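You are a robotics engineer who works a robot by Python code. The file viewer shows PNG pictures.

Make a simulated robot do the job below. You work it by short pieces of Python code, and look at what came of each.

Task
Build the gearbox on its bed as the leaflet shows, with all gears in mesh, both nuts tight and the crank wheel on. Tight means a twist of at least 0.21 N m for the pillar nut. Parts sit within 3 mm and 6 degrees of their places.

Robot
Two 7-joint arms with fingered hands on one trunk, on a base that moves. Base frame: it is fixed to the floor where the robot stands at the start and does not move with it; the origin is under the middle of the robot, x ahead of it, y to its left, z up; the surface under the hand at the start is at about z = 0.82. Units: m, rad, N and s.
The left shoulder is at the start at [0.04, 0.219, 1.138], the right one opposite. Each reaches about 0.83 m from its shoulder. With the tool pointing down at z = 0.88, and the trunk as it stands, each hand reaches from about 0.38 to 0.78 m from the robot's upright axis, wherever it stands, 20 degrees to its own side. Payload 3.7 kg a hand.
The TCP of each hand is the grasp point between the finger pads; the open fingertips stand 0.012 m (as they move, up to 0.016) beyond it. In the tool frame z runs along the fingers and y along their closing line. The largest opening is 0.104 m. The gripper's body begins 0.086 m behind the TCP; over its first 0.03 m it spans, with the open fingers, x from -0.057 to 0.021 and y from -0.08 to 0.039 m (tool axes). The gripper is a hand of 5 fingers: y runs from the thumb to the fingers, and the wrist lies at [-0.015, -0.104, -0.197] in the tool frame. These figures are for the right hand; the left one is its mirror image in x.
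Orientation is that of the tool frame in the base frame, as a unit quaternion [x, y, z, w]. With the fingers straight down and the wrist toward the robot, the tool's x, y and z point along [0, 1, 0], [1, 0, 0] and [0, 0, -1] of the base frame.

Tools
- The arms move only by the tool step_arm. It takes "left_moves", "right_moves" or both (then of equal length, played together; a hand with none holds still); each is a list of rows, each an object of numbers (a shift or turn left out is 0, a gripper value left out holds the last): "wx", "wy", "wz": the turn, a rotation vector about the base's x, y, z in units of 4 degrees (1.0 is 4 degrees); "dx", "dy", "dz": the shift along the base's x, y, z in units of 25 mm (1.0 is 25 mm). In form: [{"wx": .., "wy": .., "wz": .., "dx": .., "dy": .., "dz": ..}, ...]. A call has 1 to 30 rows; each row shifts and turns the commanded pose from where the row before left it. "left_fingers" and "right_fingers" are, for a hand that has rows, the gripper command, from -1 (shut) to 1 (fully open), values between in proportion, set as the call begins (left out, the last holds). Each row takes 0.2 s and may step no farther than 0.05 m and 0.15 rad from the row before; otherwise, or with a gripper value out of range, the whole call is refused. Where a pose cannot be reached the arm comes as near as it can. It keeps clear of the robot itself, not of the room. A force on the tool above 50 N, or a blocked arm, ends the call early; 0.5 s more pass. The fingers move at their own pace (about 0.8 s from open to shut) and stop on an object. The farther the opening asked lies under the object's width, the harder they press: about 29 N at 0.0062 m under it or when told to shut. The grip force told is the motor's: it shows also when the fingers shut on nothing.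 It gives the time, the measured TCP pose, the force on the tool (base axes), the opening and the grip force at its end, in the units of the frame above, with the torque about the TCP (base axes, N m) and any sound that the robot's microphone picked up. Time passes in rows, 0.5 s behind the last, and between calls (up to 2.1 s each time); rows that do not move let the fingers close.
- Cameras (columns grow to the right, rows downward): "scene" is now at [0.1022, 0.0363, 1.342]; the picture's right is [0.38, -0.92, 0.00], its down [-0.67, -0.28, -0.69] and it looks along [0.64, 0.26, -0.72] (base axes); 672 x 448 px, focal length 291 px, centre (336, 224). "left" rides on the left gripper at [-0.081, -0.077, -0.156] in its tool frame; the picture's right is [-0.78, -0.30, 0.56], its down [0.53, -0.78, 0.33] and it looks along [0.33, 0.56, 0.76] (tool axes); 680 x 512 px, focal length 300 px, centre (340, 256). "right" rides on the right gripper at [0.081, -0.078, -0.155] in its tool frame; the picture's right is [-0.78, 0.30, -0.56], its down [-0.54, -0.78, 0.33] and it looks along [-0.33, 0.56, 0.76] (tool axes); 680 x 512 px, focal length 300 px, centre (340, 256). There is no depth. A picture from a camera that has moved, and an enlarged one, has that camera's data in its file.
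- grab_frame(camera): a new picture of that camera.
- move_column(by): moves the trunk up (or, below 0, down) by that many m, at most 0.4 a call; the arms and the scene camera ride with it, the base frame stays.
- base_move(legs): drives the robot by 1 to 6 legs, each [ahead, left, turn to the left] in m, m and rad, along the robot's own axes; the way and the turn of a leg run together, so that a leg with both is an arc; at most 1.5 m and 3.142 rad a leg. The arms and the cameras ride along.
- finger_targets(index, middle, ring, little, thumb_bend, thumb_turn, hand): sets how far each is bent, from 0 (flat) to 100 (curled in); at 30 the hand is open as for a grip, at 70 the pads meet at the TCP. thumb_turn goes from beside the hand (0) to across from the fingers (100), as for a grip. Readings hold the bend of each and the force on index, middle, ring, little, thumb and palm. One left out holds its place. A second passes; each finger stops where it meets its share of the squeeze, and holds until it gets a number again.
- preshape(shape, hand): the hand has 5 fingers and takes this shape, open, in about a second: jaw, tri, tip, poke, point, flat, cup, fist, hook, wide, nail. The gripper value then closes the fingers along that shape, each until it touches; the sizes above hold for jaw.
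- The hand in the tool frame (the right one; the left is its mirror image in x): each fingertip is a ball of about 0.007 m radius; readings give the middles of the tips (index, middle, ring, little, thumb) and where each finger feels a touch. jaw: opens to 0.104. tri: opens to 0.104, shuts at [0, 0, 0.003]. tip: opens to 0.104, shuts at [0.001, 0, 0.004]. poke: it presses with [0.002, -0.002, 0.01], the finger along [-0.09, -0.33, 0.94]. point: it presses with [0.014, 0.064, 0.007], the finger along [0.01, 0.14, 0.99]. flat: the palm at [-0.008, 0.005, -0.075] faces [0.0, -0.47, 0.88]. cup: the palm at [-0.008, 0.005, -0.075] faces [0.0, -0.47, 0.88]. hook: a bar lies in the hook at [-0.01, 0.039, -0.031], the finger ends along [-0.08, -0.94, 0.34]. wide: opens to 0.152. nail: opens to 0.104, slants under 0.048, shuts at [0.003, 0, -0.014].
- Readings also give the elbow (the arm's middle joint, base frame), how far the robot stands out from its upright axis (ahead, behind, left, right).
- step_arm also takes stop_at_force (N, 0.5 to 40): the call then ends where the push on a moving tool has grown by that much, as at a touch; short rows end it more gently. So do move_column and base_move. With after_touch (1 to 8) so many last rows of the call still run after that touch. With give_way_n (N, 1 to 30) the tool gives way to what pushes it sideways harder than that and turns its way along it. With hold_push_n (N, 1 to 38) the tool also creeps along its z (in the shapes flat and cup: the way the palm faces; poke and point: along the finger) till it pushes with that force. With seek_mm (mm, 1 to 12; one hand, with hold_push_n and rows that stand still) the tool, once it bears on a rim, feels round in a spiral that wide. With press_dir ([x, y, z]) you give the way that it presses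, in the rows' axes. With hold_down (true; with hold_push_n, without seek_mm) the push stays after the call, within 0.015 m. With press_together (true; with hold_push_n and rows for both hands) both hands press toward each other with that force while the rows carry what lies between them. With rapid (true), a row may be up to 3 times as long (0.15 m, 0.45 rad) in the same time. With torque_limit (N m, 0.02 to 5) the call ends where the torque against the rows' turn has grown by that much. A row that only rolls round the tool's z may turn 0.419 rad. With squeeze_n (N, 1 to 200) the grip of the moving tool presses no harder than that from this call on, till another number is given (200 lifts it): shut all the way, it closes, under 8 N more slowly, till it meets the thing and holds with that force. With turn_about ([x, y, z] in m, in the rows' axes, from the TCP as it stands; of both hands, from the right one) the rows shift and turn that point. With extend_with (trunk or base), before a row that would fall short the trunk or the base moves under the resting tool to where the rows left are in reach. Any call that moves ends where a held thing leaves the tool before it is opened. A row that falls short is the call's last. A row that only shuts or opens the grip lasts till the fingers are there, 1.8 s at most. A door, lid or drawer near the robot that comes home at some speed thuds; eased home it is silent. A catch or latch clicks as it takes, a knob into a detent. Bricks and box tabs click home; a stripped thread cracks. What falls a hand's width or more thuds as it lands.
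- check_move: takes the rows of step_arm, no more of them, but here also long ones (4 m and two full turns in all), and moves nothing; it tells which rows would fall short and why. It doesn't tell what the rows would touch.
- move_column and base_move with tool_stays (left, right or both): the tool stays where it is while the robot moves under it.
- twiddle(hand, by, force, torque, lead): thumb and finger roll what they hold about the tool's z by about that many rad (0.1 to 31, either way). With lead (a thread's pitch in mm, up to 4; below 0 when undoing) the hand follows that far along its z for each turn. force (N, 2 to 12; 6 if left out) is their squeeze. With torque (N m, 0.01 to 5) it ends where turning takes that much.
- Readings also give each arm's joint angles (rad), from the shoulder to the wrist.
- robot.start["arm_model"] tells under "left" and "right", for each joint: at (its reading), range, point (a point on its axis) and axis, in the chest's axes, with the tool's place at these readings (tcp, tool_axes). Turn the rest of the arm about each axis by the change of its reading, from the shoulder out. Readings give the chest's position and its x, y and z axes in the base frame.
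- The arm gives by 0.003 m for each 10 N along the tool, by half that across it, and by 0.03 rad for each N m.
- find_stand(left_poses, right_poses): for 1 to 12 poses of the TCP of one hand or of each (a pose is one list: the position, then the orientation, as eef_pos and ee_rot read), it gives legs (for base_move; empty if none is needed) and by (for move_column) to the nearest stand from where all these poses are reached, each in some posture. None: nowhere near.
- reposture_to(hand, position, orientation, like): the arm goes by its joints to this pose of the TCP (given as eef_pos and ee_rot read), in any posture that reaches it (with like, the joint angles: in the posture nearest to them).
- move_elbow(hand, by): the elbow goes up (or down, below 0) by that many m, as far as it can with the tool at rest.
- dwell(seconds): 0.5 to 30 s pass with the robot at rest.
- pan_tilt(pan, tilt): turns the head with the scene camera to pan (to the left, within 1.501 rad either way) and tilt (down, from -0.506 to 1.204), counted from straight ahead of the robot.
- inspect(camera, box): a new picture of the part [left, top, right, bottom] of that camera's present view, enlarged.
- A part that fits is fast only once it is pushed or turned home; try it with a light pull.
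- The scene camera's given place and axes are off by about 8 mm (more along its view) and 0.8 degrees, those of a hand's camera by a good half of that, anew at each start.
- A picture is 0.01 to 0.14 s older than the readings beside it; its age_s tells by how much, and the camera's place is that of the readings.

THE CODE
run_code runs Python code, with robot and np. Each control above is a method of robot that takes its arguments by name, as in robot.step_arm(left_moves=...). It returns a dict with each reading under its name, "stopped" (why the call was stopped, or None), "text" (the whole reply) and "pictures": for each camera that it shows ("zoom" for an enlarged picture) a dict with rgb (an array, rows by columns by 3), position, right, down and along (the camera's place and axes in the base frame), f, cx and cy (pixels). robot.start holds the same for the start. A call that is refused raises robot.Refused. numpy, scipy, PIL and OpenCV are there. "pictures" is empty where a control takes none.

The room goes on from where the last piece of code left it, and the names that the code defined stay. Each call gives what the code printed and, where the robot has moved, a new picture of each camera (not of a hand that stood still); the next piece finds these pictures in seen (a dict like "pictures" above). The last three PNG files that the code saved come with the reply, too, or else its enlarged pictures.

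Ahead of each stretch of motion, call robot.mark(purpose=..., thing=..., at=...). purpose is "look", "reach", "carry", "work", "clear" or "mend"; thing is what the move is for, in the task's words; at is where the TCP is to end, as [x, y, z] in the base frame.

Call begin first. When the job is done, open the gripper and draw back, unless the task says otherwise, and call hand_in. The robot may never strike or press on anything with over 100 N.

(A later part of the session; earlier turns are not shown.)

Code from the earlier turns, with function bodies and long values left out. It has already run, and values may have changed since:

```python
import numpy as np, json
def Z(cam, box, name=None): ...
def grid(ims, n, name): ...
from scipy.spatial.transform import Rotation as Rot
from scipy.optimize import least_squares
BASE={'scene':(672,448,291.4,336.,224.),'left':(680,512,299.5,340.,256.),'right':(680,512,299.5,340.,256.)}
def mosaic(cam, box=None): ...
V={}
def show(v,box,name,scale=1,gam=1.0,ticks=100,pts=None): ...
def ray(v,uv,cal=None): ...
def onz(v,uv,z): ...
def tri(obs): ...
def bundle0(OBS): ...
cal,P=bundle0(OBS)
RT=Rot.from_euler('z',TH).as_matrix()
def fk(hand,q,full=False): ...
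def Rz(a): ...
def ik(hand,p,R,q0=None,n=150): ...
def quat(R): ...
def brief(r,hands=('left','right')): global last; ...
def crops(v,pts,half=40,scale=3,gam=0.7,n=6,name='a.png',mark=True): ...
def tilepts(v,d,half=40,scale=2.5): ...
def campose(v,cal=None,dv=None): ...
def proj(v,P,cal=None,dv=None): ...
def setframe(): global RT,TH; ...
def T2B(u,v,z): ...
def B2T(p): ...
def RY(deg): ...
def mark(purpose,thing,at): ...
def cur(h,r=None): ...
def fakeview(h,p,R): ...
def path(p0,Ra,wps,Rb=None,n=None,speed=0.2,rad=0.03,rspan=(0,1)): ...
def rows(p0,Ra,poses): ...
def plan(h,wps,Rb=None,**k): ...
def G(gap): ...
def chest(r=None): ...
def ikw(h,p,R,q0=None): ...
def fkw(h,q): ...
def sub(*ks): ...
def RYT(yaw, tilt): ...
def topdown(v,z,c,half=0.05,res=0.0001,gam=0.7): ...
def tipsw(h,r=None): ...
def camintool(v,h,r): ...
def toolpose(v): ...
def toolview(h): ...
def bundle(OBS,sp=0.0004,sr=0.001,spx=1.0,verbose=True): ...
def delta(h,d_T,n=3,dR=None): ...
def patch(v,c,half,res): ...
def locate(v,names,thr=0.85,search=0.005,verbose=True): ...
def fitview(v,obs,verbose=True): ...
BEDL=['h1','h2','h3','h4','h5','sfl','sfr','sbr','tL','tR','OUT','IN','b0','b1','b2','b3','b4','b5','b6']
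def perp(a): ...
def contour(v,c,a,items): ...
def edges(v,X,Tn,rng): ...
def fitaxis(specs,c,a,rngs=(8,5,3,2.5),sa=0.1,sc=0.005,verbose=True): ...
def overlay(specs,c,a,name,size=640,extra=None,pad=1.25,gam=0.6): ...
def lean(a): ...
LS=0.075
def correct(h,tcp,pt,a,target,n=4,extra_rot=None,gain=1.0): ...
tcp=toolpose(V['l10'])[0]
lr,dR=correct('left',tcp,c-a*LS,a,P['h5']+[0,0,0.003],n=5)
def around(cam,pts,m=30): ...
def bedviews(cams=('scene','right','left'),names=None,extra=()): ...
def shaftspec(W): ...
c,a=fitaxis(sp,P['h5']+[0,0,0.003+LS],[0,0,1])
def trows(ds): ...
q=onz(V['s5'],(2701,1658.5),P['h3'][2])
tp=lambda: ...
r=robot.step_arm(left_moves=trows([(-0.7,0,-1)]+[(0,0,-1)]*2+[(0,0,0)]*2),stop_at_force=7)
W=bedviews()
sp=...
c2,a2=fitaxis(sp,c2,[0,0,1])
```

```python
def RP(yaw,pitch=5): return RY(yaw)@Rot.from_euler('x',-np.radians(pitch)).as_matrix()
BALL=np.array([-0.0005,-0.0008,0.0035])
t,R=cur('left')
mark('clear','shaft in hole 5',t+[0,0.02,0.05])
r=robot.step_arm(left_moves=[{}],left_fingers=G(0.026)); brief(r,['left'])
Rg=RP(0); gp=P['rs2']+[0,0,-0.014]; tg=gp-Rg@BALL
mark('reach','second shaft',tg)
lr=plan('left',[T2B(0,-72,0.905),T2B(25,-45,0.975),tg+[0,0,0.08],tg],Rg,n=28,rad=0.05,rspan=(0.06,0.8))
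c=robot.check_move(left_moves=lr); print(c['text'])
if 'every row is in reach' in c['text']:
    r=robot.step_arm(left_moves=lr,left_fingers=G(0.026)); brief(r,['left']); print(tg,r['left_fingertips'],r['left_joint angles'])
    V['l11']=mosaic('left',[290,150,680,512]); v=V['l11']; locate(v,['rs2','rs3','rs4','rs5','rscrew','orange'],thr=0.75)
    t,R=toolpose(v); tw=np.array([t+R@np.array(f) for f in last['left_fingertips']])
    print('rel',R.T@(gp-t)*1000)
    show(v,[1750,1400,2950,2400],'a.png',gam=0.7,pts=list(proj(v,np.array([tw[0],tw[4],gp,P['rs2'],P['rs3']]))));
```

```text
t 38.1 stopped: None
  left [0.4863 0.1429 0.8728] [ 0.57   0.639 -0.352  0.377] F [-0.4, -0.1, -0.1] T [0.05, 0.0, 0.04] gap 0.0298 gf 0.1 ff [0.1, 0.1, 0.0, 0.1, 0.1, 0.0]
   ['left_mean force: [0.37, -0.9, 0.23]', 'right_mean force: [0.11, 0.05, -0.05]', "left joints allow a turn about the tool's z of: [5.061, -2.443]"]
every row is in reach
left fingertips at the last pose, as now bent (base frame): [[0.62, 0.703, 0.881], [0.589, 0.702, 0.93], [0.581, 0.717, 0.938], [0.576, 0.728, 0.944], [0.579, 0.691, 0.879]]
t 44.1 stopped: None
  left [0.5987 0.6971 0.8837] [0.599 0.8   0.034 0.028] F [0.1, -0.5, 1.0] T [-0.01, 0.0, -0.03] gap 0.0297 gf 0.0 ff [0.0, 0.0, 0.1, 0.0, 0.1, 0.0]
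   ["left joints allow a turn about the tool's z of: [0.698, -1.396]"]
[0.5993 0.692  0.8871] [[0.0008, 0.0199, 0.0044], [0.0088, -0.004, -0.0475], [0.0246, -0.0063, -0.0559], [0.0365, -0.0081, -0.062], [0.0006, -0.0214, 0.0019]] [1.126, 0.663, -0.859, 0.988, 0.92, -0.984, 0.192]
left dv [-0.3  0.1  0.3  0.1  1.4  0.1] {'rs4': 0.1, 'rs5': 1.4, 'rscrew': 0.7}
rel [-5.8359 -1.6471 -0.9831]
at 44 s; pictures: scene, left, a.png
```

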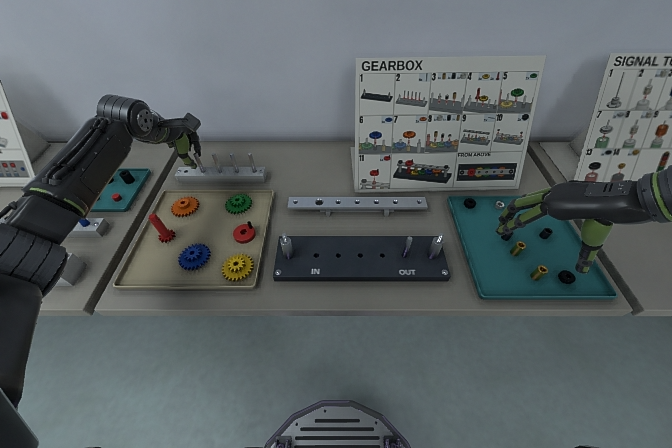

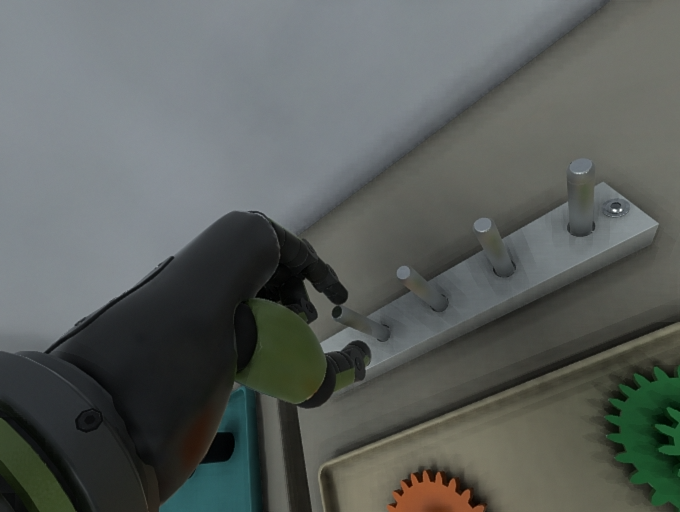

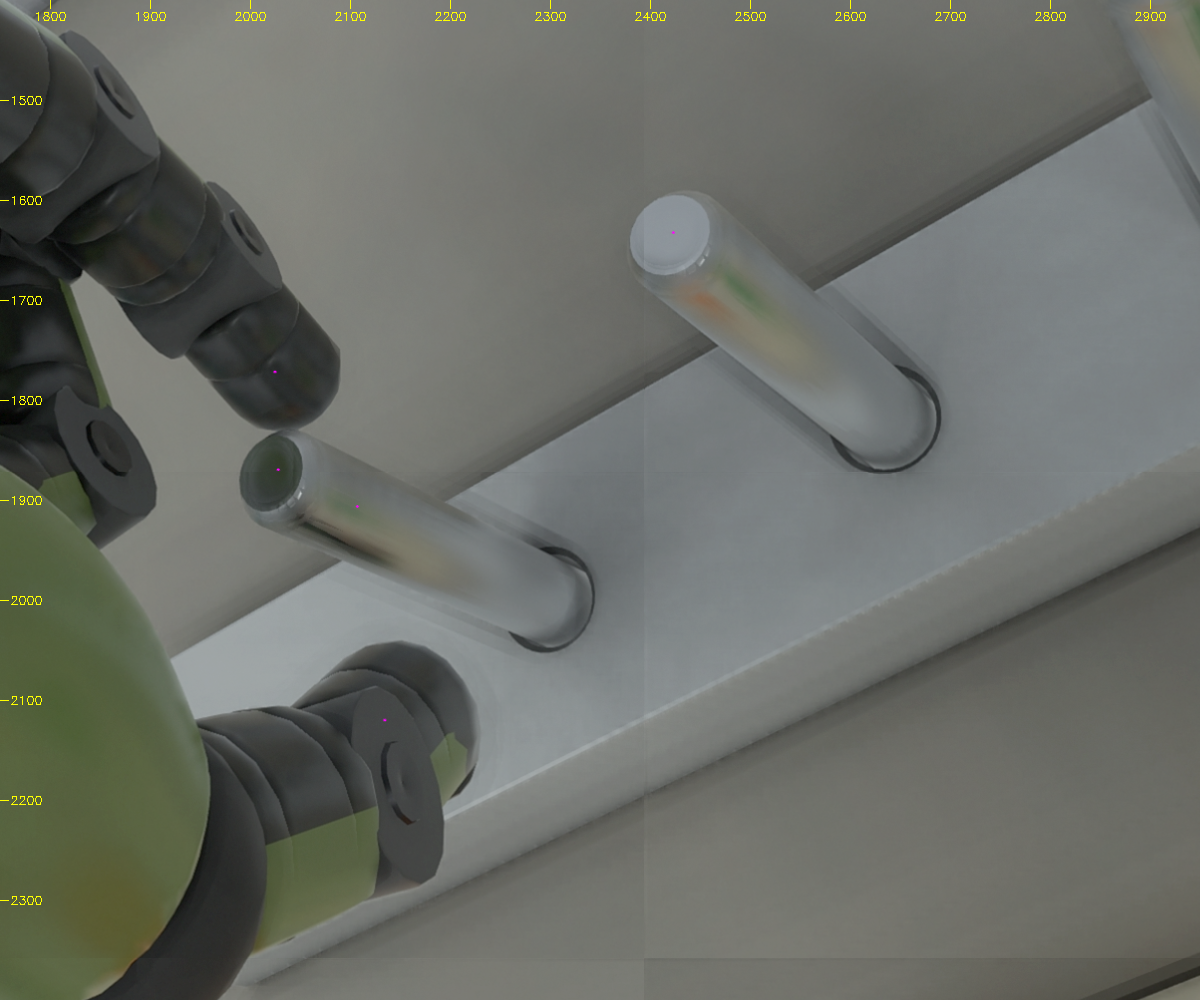

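```python
CMD={h:cur(h) for h in ('left','right')}
def apply(p,R,rws):
    for w in rws:
        p=p+0.025*np.array([w.get('dx',0),w.get('dy',0),w.get('dz',0)]); R=Rot.from_rotvec(np.radians(4)*np.array([w.get('wx',0),w.get('wy',0),w.get('wz',0)])).as_matrix()@R
    return p,R
def go(h,rws,fingers=None,free=True,other=None,ofingers=None,check=False,**k):
    o='right' if h=='left' else 'left'
    a={h+'_moves':rws}
    if other is not None: a[o+'_moves']=other
    if check:
        c=robot.check_move(**a)['text']
        if 'every row is in reach' not in c: print(c); raise RuntimeError('not in reach')
    if fingers is not None: a[h+'_fingers']=fingers
    if ofingers is not None: a[o+'_fingers']=ofingers
    r=robot.step_arm(**a,**k); brief(r,[h] if other is None else [h,o])
    for hh,ww in ((h,rws),(o,other)):
        if ww is None: continue
        if r['stopped'] or any(x in k for x in ('hold_push_n','give_way_n','seek_mm')): CMD[hh]=cur(hh)
        else:
            p,R=apply(*CMD[hh],ww); m,Rm=cur(hh)
            print('   meas-cmd',np.round((m-p)@RT*1000,1),np.round(Rot.from_matrix(Rm@R.T).as_rotvec()@RT*1000))
            if free and np.linalg.norm(p-CMD[hh][0])>0.03:
                p=p+0.4*(m-p); R=Rot.from_rotvec(0.4*Rot.from_matrix(Rm@R.T).as_rotvec()).as_matrix()@R
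            CMD[hh]=(p,R)
    return r
def plan(h,wps,Rb=None,**k):
    p0,Ra=CMD[h]; return rows(p0,Ra,path(p0,Ra,wps,Rb,**k))
def rackcheck(name,depth=0.016,show_=True):
    v=mosaic('left',[290,150,680,512]); others=[k for k in ('rs2','rs3','rs4','rs5') if int(k[2])>int(name[2])]
    locate(v,others+['rscrew','orange','green'],thr=0.75)
    sp=[(v,[('ring',.0038,0,'all'),('side',.005,-.05,-.003)])]
    # position at known height only
    E=None; c=P[name].copy()
    for rng in (14,8,4):
        q,nrm,g=edges(v,*contour(v,c,np.array([0,0,1.]),sp[0][1]),rng)
        s=least_squares(lambda x:((proj(v,contour(v,c+np.r_[x,0],np.array([0,0,1.]),sp[0][1])[0])-q)*nrm).sum(1)/1.5,np.zeros(2),x_scale=1e-3,loss='cauchy'); c=c+np.r_[s.x,0]
    t,R=toolpose(v); gp=c-[0,0,depth]; rel=R.T@(gp-t)
    print('shaft-P',np.round((c-P[name])@RT*1000,1),'rel',np.round(rel*1000,1))
    tw=np.array([t+R@np.array(f) for f in last['left_fingertips']])
    if show_: overlay(sp,c,np.array([0,0,1.]),'a.png',extra=[tw[0],tw[4],gp],size=700,pad=1.4)
    return R@(rel-BALL)
BALL=np.array([0.0,-0.0008,0.0035])
d=rackcheck('rs2',show_=False)@RT*1000; print(d)
r=go('left',trows([d/2,d/2]))
d=rackcheck('rs2')@RT*1000; print(d)
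```

```text
left dv [-0.3  0.1  0.3  0.1  1.4  0.1] {'rs4': 0.2, 'rs5': 1.4, 'rscrew': 0.7}
shaft-P [0.1 0.9 0. ] rel [-4.9 -1.7  1. ]
[-1.0695 -4.8873  2.404 ]
t 44.8 stopped: None
  left [0.5997 0.6906 0.8855] [0.599 0.8   0.034 0.028] F [0.1, -1.1, -0.9] T [0.01, -0.01, -0.02] gap 0.0297 gf 0.1 ff [0.1, 0.0, 0.1, 0.0, 0.1, 0.1]
   ["left joints allow a turn about the tool's z of: [0.698, -1.396]"]
   meas-cmd [ 0.2 -1.6 -0.6] [0. 0. 0.]
left dv [-0.5  0.1 -0.6  0.  -1.2  0.3] {'rs4': 0.3, 'rs5': 0.3, 'rscrew': 0.3}
shaft-P [-0.1  1.   0. ] rel [ 0.2 -1.4  4.1]
[-0.5855  0.2193 -0.6094]
at 45 s; pictures: scene, left, a.png
```

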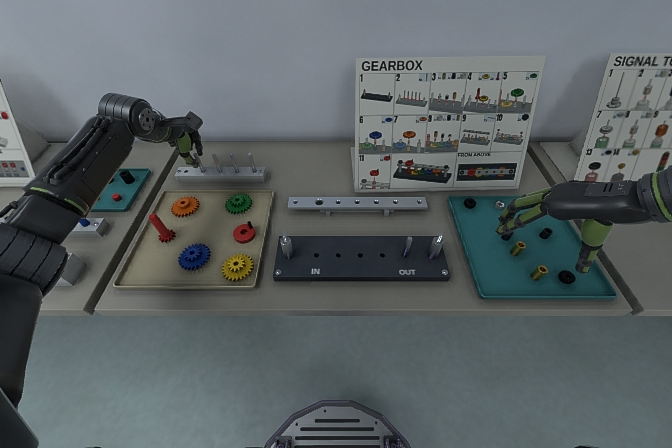

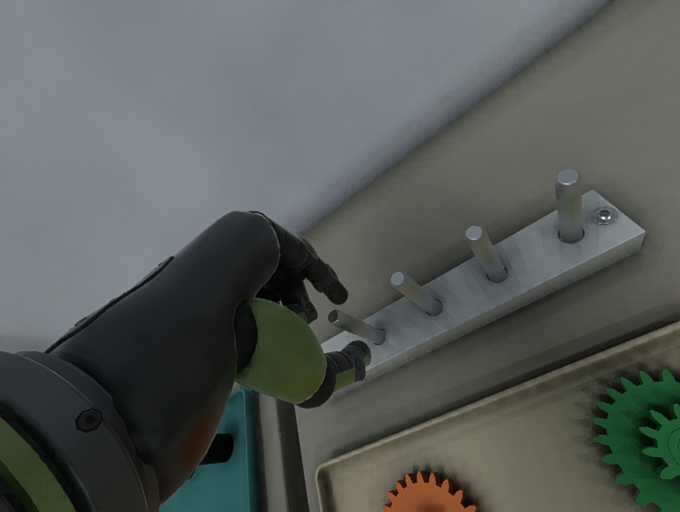

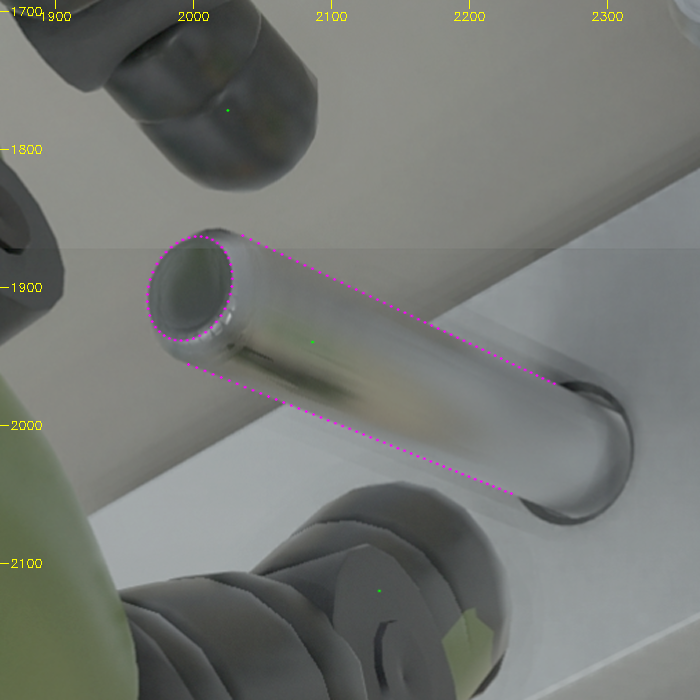

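```python
def touch(h): 
    print('   tips',np.array(last[h+'_fingertips'])[[0,4]].ravel()*1000,'bend',last[h+'_bend'])
r=go('left',[{}],fingers=-1,squeeze_n=12); touch('left')
v=mosaic('left',[290,250,420,370]); t,R=toolpose(v); tw=np.array([t+R@np.array(f) for f in last['left_fingertips']])
show(v,[1800,1600,2450,2200],'a.png',gam=0.6,scale=1.3,pts=list(proj(v,tw[[0,4]])));
```

```text
t 46.9 stopped: None
  left [0.5997 0.6906 0.8852] [0.599 0.8   0.034 0.028] F [0.3, 0.0, 0.0] T [0.02, 0.02, 0.02] gap 0.0081 gf 12.1 ff [9.9, 0.0, 0.1, 0.0, 10.0, 0.1]
   ['left_mean force: [-0.01, 0.0, 0.15]', 'left_touch: [[-0.0023, 0.0024, 0.0029], -, -, -, [-0.0016, -0.007, 0.0029]]', 'right_mean force: [0.12, -0.05, -0.15]', "left joints allow a turn about the tool's z of: [0.698, -1.396]"]
   meas-cmd [ 0.2 -1.6 -0.9] [0. 0. 0.]
   tips [ -1.9   7.3   4.3   0.1 -13.3   1.3] bend [70.0, 97.0, 99.0, 100.0, 65.0, 100.0]
at 47 s; pictures: scene, left, a.png
```

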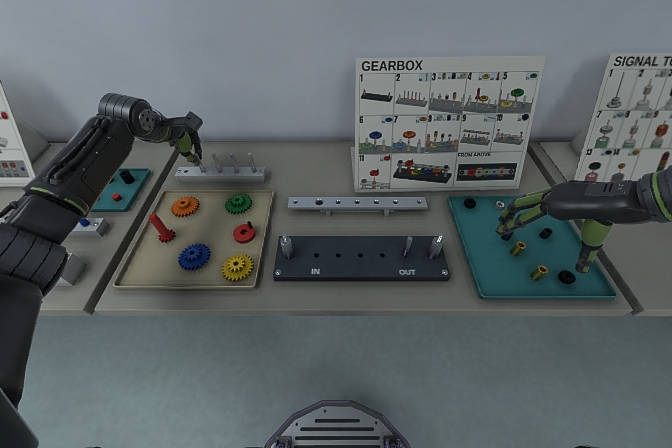

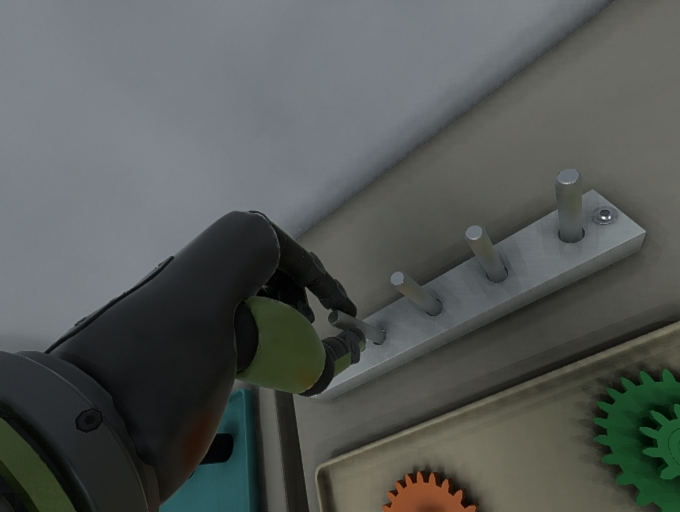

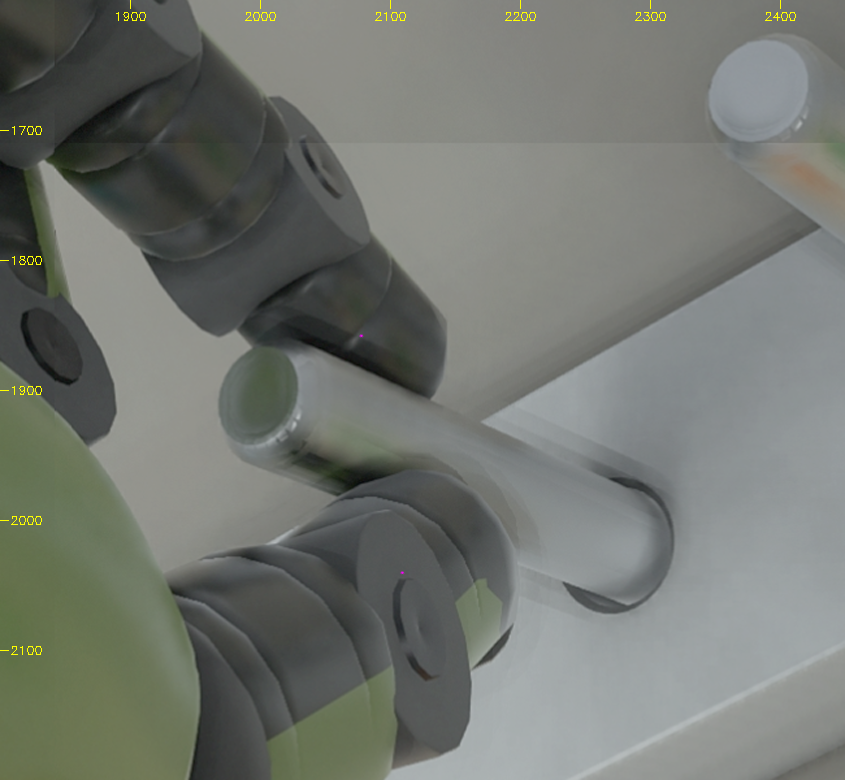

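```python
mark('carry','second shaft to bed hole 4',P['h4']+[0,0,0.048])
r=go('left',trows([(0,0,3),(0,0,5),(0,0,5),(0,0,3)])); touch('left')
v=mosaic('left',[290,250,420,370]); t,R=toolpose(v); tw=np.array([t+R@np.array(f) for f in last['left_fingertips']])
show(v,[1800,1600,2450,2200],'a.png',gam=0.6,scale=1.3,pts=list(proj(v,tw[[0,4]])));
```

```text
t 48.1 stopped: None
  left [0.6003 0.6915 0.9036] [0.599 0.8   0.034 0.028] F [0.0, 0.7, -1.7] T [0.0, 0.0, 0.03] gap 0.0073 gf 11.7 ff [9.8, 0.1, 0.0, 0.0, 10.0, 0.1]
   ['left_touch: [[-0.001, 0.0021, 0.0026], -, -, -, [-0.0008, -0.0067, 0.003]]', "left joints allow a turn about the tool's z of: [0.698, -1.396]"]
   meas-cmd [ 1.1 -0.9  1.5] [0. 0. 0.]
   tips [ -1.9   7.3   4.3   0.1 -12.    1.7] bend [70.0, 100.0, 100.0, 100.0, 65.0, 100.0]
at 48 s; pictures: scene, left, a.png
```

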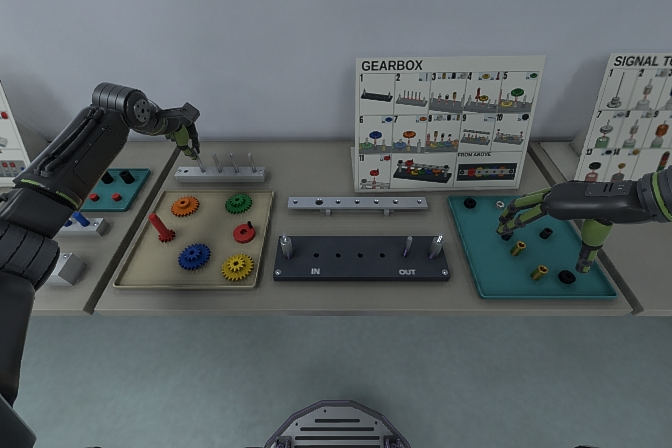

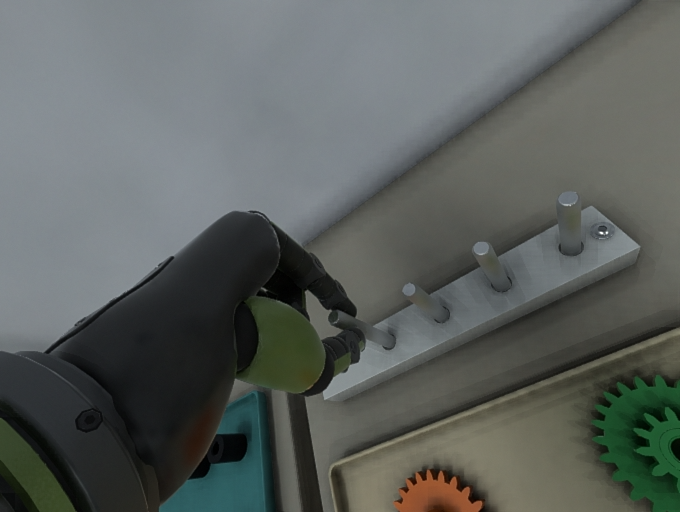

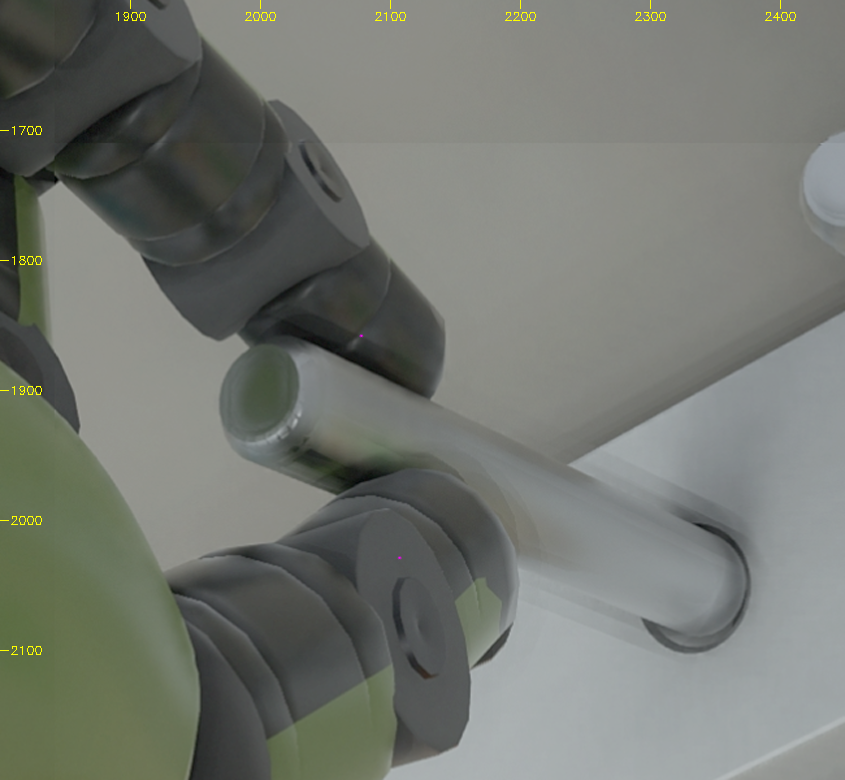

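```python
def fitview(v,obs,verbose=True):
    if not obs:
        if verbose: print('no landmarks',v['cam'])
        return obs
    X=np.array([P[n] for n in obs]); uv=np.array(list(obs.values()))
    sg=np.maximum(0.7,0.00015*v['f']/np.linalg.norm(X-v['position'],axis=1))[:,None]
    pr=np.r_[[0.0015]*3,[0.001]*3] if v['cam']!='scene' else np.r_[[0.0006]*3,[0.0003]*3]
    s=least_squares(lambda d:np.r_[d/pr,((proj(v,X,None,d)-uv)/sg).ravel()],np.zeros(6),x_scale=1e-3,loss='soft_l1',f_scale=1.5)
    v['dv']=s.x; v['obs']=obs
    if verbose: print(v['cam'],'dv',np.round(s.x*1000,1),{n:round(float(np.linalg.norm(e)),1) for n,e in zip(obs,proj(v,X)-uv)})
    return obs
def carry_shaft(hole,Rh,inhand):
    """inhand: foot of the shaft in tool coordinates"""
    t,R=CMD['left']; hov=P[hole]+[0,0,0.009]-Rh@inhand
    lr=plan('left',[np.r_[t[:2],0.935],np.r_[t[:2]-RT[:2,0]*0.03,0.975],np.r_[hov[:2],0.97],hov],Rh,n=24,rad=0.04,rspan=(0.1,0.85))
    return go('left',lr,check=True)
t,R=toolpose(v); inhand=R.T@np.array([0,0,-0.059])+np.array([-0.001,-0.0022,0.0035])
r=carry_shaft('h4',RP(-30),inhand); touch('left')
W=bedviews(names=[n for n in BEDL if n not in('h4','h5')])
def shaftspec(W):
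    return [(W['left'],[('ring',.0038,0,'all'),('side',.005,-.008,-.003),('side',.005,-.072,-.036),('ring',.0046,-.0742,'near')]),
    (W['right'],[('side',.005,-.072,-.03)]),(W['scene'],[('side',.005,-.072,-.045)])]
t,R=toolpose(W['left']); f0=t+R@inhand
sp=shaftspec(W); overlay(sp,f0+[0,0,LS],np.array([0,0,1.]),'a.png',extra=[P['h4']])
```

```text
t 53.2 stopped: None
  left [0.4733 0.1903 0.9091] [0.788 0.614 0.027 0.033] F [0.8, 0.9, -0.1] T [0.01, -0.02, 0.03] gap 0.0073 gf 11.9 ff [9.6, 0.1, 0.0, 0.0, 9.7, 0.0]
   ['left_touch: [[-0.0014, 0.0032, 0.0021], -, -, -, [-0.0012, -0.0074, 0.0024]]', "left joints allow a turn about the tool's z of: [3.665, -2.094]"]
   meas-cmd [-1.4 -1.3 -0.2] [ 3.  1. -3.]
   tips [ -1.9   7.3   4.3  -3.3 -11.6   2.7] bend [70.0, 100.0, 100.0, 100.0, 65.0, 100.0]
scene dv [ 0.1  0.   0.1  0.   0.  -0. ] {'sfl': 0.1, 'sfr': 0.1, 'OUT': 0.1, 'IN': 0.0, 'b6': 0.1}
right dv [ 0.4  0.7 -0.2 -0.6 -1.6 -0.1] {'h1': 0.2, 'h2': 0.0, 'sfl': 0.2, 'sfr': 0.2, 'sbr': 0.2, 'tR': 0.1, 'OUT': 0.3, 'IN': 0.2}
left dv [ 1.   0.4 -2.  -0.9 -0.2  0.4] {'h1': 0.5, 'OUT': 0.9, 'b5': 1.2, 'b6': 0.9}
at 53 s; pictures: scene, left, a.png
```

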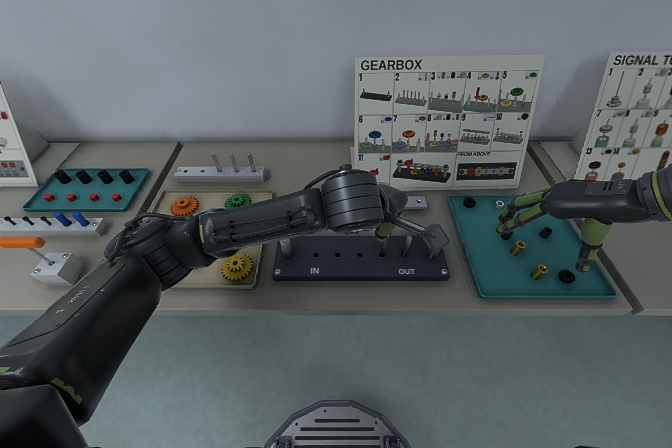

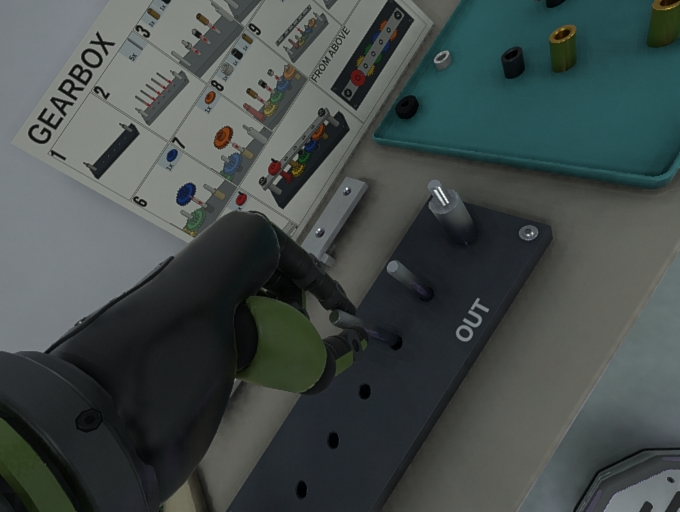

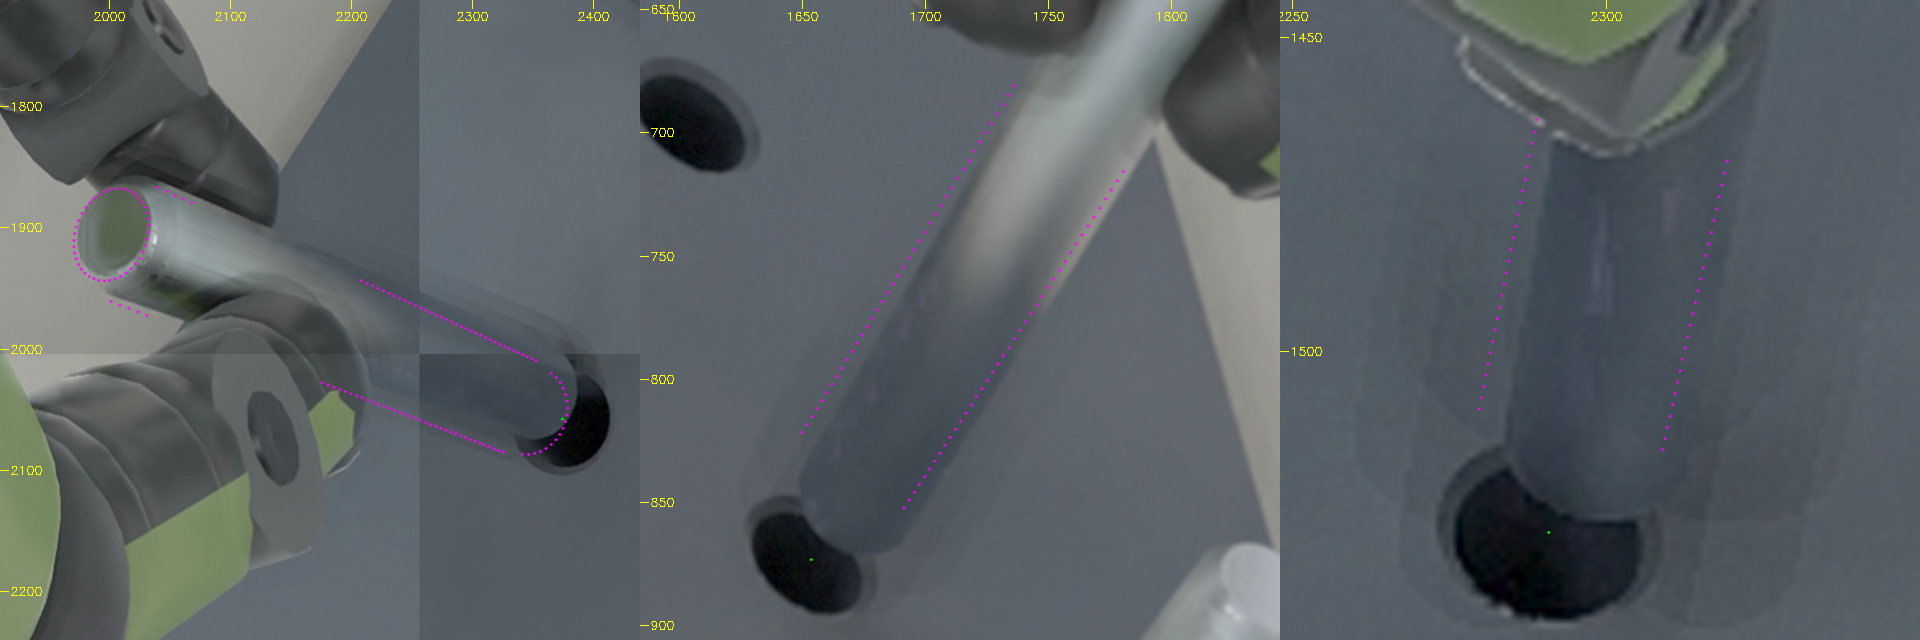

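```python
for k in W: locate(W[k],[n for n in BEDL if n not in('h4','h5')],thr=0.7)
def shaftspec(W):
    return [(W['left'],[('ring',.0038,0,'all'),('side',.005,-.008,-.003),('side',.005,-.072,-.036),('ring',.0043,-.0742,'near')]),
    (W['right'],[('side',.005,-.072,-.03),('ring',.0043,-.0742,'near')]),(W['scene'],[('side',.005,-.072,-.045),('ring',.0043,-.0742,'near')])]
sp=shaftspec(W)
c,a=fitaxis(sp,f0+[0,0,LS],[0,0,1],rngs=(10,8,5,3,2.5)); print(B2T(c),B2T(c-a*LS),lean(a),B2T(P['h4']))
overlay(sp,c,a,'a.png',extra=[P['h4']])
```

```text
scene dv [ 0.1  0.   0.1  0.   0.  -0. ] {'sfl': 0.1, 'sfr': 0.1, 'OUT': 0.1, 'IN': 0.0, 'b6': 0.1}
right dv [ 0.4  0.7 -0.2 -0.6 -1.6 -0.1] {'h1': 0.2, 'h2': 0.0, 'sfl': 0.2, 'sfr': 0.2, 'sbr': 0.2, 'tR': 0.1, 'OUT': 0.3, 'IN': 0.2}
left dv [ 0.5  0.5 -2.3 -0.9  0.   0.3] {'h1': 0.3, 'sfr': 0.8, 'tR': 1.1, 'OUT': 1.6, 'b5': 1.6, 'b6': 0.5}
fit median |res| 0.31 inliers 0.90
[ -0.12 -45.34 920.35] [ -0.78 -47.1  845.37] [0.51 1.35] [ -0.02 -45.49 837.58]
at 53 s; pictures: a.png
```

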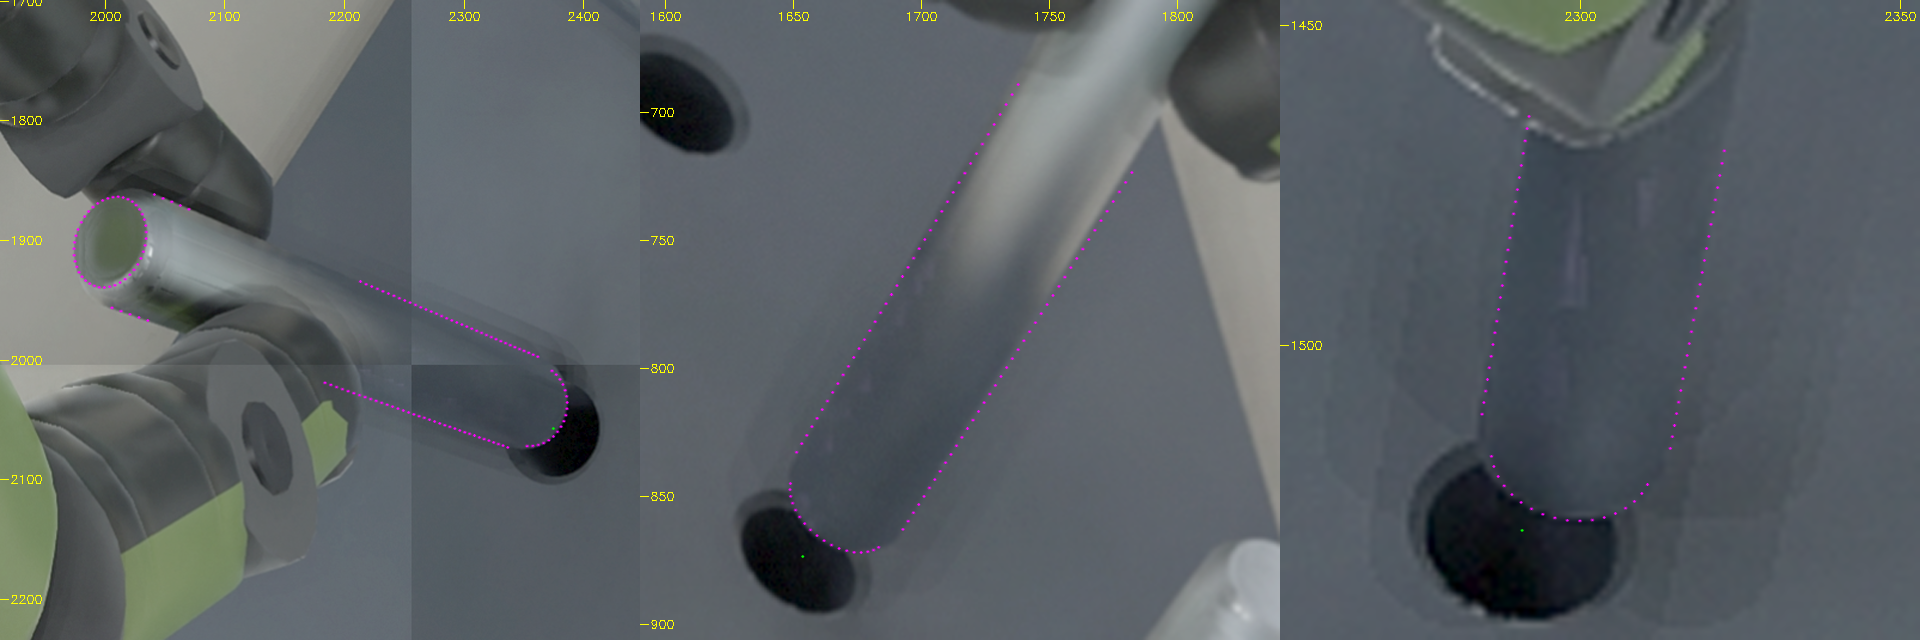

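```python
ZF=0.8230
def insert_shaft(hole,c,a,W):
    tcp=toolpose(W['left'])[0]
    lr,dR=correct('left',tcp,c-a*LS,a,P[hole]+[0,0,0.002],n=3)
    D=(P[hole][2]+0.002-ZF+0.0012)*1000
    lr+=trows([(0,0,-x*D) for x in (0.1,0.15,0.2,0.2,0.15,0.12,0.08)])
    mark('work','shaft into bed hole '+hole[1],np.r_[P[hole][:2],tcp[2]-((c-a*LS)[2]-ZF)])
    r=go('left',lr,free=False,stop_at_force=4); touch('left')
    W=bedviews(names=[n for n in BEDL if not(n[0]=='h' and n>=hole)])
    sp=[(W['left'],[('ring',.0038,0,'all'),('side',.005,-.008,-.003),('side',.005,-.056,-.036)]),(W['right'],[('side',.005,-.056,-.03)]),(W['scene'],[('side',.005,-.056,-.045)])]
    c2,a2=fitaxis(sp,np.r_[P[hole][:2],ZF+LS],[0,0,1],sa=0.03); print('top',B2T(c2),'foot',B2T(c2-a2*LS),lean(a2))
    overlay(sp,c2,a2,'a.png',extra=[P[hole]],size=500)
_loc=locate
def locate(v,names,thr=0.72,**k): return _loc(v,names,thr=thr,**k)
insert_shaft('h4',c,a,W)
```

```text
t 55.6 stopped: None
  left [0.4759 0.1914 0.8863] [0.788 0.614 0.037 0.024] F [-0.3, -0.4, -0.5] T [0.01, 0.01, -0.05] gap 0.0067 gf 11.8 ff [9.1, 0.0, 0.0, 0.1, 9.2, 0.1]
   ['left_touch: [[-0.0018, 0.0032, 0.0038], -, -, -, [-0.0014, -0.007, 0.0029]]', "left joints allow a turn about the tool's z of: [3.316, -2.094]"]
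   meas-cmd [ 1.8 -0.5  0.6] [ 2. -3. -1.]
   tips [ -2.6   7.2   3.5   0.3 -12.    2.4] bend [70.0, 100.0, 100.0, 100.0, 65.0, 100.0]
scene dv [ 0.   0.1  0.3 -0.   0.1 -0. ] {'sfl': 0.1, 'sfr': 0.2, 'tR': 0.5, 'OUT': 0.1, 'IN': 0.1, 'b0': 0.2, 'b6': 0.1}
right dv [ 0.4  0.7 -0.3 -0.6 -1.6 -0.2] {'h1': 0.1, 'h2': 0.1, 'sfl': 0.1, 'sfr': 0.2, 'sbr': 0.2, 'tR': 0.1, 'OUT': 0.2, 'IN': 0.0}
left dv [-0.1 -0.2 -0.8 -0.8 -0.5  1.6] {'h1': 1.3, 'h2': 0.8, 'sfr': 1.8, 'tR': 1.7, 'OUT': 2.2, 'b5': 0.6, 'b6': 0.8}
fit median |res| 0.28 inliers 0.89
top [  1.29 -46.13 898.17] foot [ -0.33 -45.38 823.19] [ 1.24 -0.57]
at 56 s; pictures: scene, left, a.png
```

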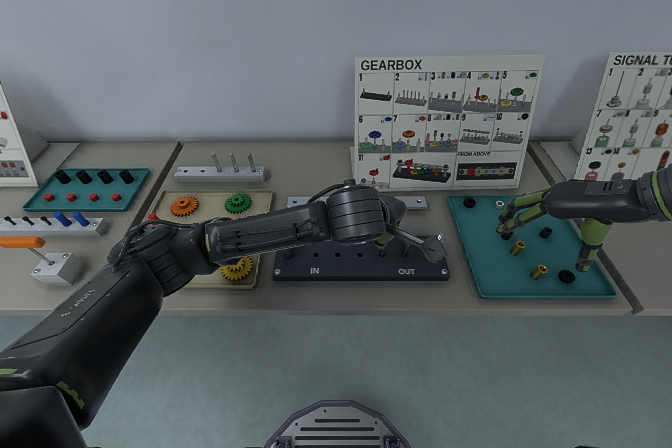

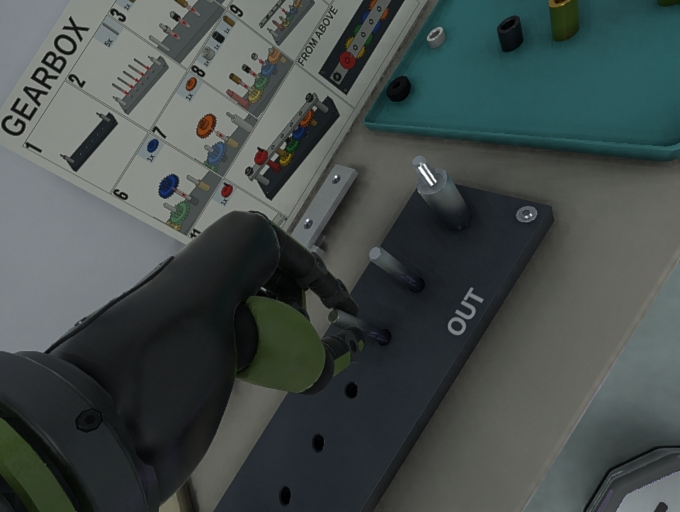

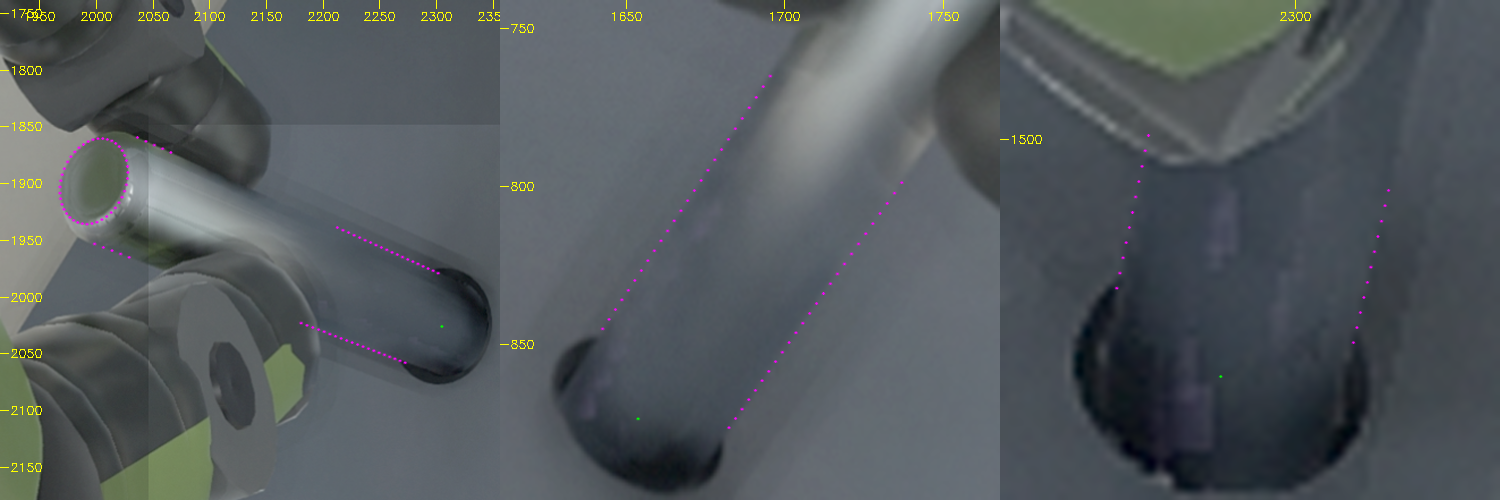

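```python
BALL=np.array([-0.001,-0.0015,0.0035])
def to_rack(name,off=(0,1.0,0)):
    t,R=CMD['left']; Rg=RP(0); tg=P[name]+RT@np.array(off)/1000+[0,0,-0.016]-Rg@BALL
    mark('reach','next shaft in the rack',tg)
    lr=[{},{}]+plan('left',[np.r_[t[:2],0.945],np.r_[tg[:2],0.945],tg],Rg,n=20,rad=0.035,rspan=(0.08,0.88))
    r=go('left',lr,fingers=G(0.024),check=True); touch('left')
    d=rackcheck(name)@RT*1000; print('correction',d); return d
d=to_rack('rs3')
```

```text
t 60.9 stopped: None
  left [0.6121 0.6504 0.8831] [0.601 0.798 0.037 0.028] F [0.6, -0.1, -0.4] T [-0.04, 0.02, 0.0] gap 0.022 gf 0.1 ff [0.0, 0.0, 0.1, 0.0, 0.0, 0.1]
   ["left joints allow a turn about the tool's z of: [0.873, -1.396]"]
   meas-cmd [ 0.2 -0.  -2. ] [-0. -6.  0.]
   tips [  0.4  19.2   4.1   0.1 -20.4   2.8] bend [60.0, 93.0, 95.0, 96.0, 62.0, 100.0]
left dv [-0.1 -0.5  3.3 -0.1 -0.8  1.2] {'rs5': 1.0, 'rscrew': 2.5, 'green': 0.9}
shaft-P [-0.   1.7  0. ] rel [-0.5 -1.9  3.2]
correction [-0.4641  0.5029  0.2786]
at 61 s; pictures: scene, left, a.png
```

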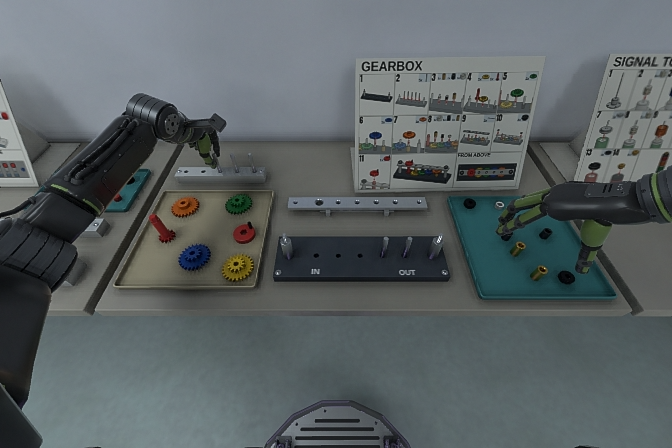

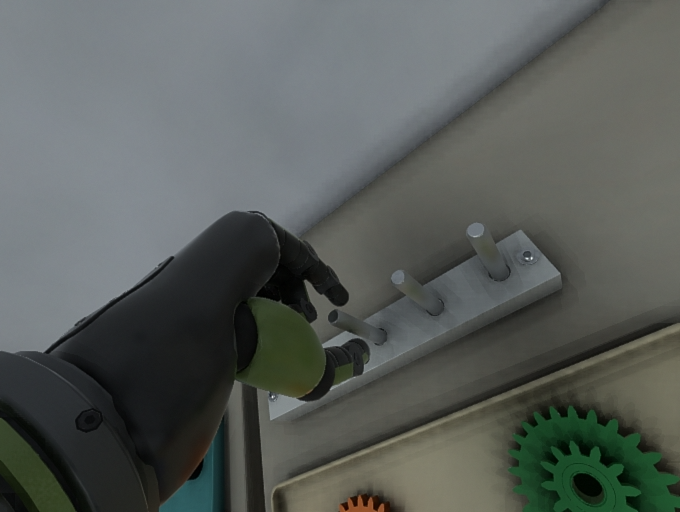

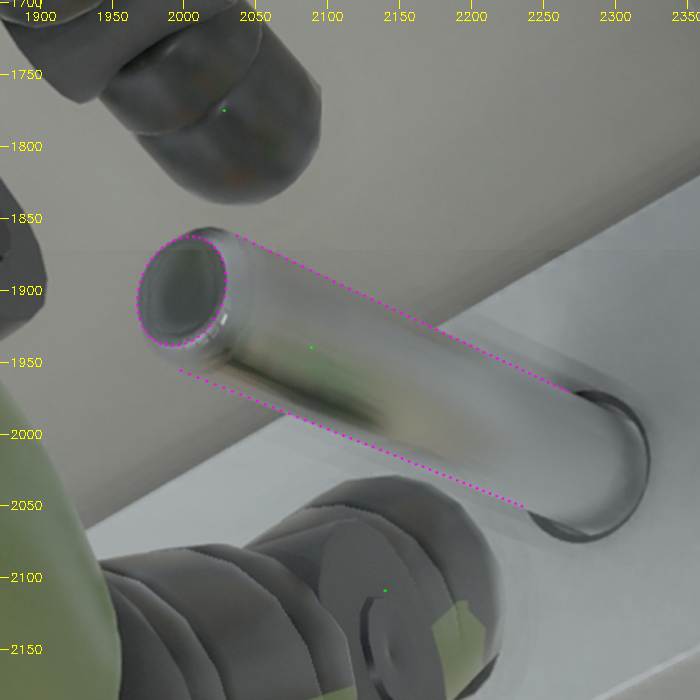

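```python
t,R=toolpose(W['left']); inhand=R.T@(c-a*LS-t); axh=R.T@a; print(inhand,axh)
def upright(Rh,axh):
    a=Rh@axh; ax=np.cross(a,[0,0,1.]); return Rot.from_rotvec(ax).as_matrix()@Rh
def pick_carry(hole,Rh):
    r=go('left',[{}],fingers=-1,squeeze_n=12); touch('left')
    if not(min(r['left_finger forces'][0],r['left_finger forces'][4])>4): raise RuntimeError('weak pinch')
    mark('carry','shaft to bed hole '+hole[1],P[hole]+[0,0,0.048])
    t,R=CMD['left']; hov=P[hole]+[0,0,0.009]-Rh@inhand
    p1=[(t+[0,0,z],R) for z in (0.003,0.008,0.016,0.026)]
    p2=path(p1[-1][0],R,[np.r_[t[:2],0.94],np.r_[t[:2]-RT[:2,0]*0.03,0.975],np.r_[hov[:2],0.97],hov],Rh,n=23,rad=0.04,rspan=(0.1,0.85))
    r=go('left',rows(t,R,p1+p2),check=True); touch('left')
    if r['stopped']: raise RuntimeError('stopped')
    W=bedviews(names=[n for n in BEDL if not(n[0]=='h' and n>=hole)])
    t,R=toolpose(W['left']); f0=t+R@inhand; sp=shaftspec(W)
    c,a=fitaxis(sp,f0+R@axh*LS,R@axh,rngs=(10,8,5,3,2.5)); print('top',B2T(c),'foot',B2T(c-a*LS),lean(a),'hole',B2T(P[hole]))
    overlay(sp,c,a,'a.png',extra=[P[hole]],size=500)
    return c,a,W
c,a,W=pick_carry('h3',upright(RP(-30),axh))
```

```text
[-0.0024 -0.0063  0.0633] [ 0.0276  0.0805 -0.9964]
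t 62.4 stopped: None
  left [0.6129 0.6507 0.8818] [0.601 0.798 0.036 0.027] F [-1.4, -0.3, 0.0] T [0.03, 0.01, 0.03] gap 0.0045 gf 5.4 ff [7.5, 0.0, 0.0, 0.1, 9.0, 0.0]
   ['left_mean force: [-0.73, 0.16, 0.08]', 'left_touch: [[-0.004, 0.0054, 0.0023], -, -, -, [-0.0018, -0.004, 0.0044]]', 'right_mean force: [-0.11, 0.1, -0.01]', "left joints allow a turn about the tool's z of: [0.873, -1.396]"]
   meas-cmd [ 0.9  0.  -2.5] [ 0. -1.  0.]
   tips [-2.5  9.4  3.8 -0.2 -9.5  3.1] bend [68.0, 96.0, 98.0, 99.0, 69.0, 100.0]
t 64.1 stopped: stopped in row 6 (left hand): the held thing left the tool; the commanded pose is now the measured one
  left [0.6137 0.6497 0.9124] [0.602 0.797 0.036 0.028] F [0.8, -0.1, 2.0] T [-0.01, 0.03, -0.01] gap 0.0001 gf 10.6 ff [0.0, 0.0, 0.1, 0.0, 0.1, 0.0]
   ["left joints allow a turn about the tool's z of: [0.873, -1.396]", 'stopped in row 6 (left hand): the held thing left the tool; the commanded pose is now the measured one']
   tips [-1.3  6.4  5.2  1.2 -3.9  3. ] bend [67.0, 93.0, 95.0, 96.0, 70.0, 100.0]
Traceback (most recent call last):
  File "code49", line 19, in <module>
    c,a,W=pick_carry('h3',upright(RP(-30),axh))
          ~~~~~~~~~~^^^^^^^^^^^^^^^^^^^^^^^^^^^
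  File "code49", line 13, in pick_carry
    if r['stopped']: raise RuntimeError('stopped')
                     ^^^^^^^^^^^^^^^^^^^^^^^^^^^^^
RuntimeError: stopped
at 64 s; pictures: scene, left
```

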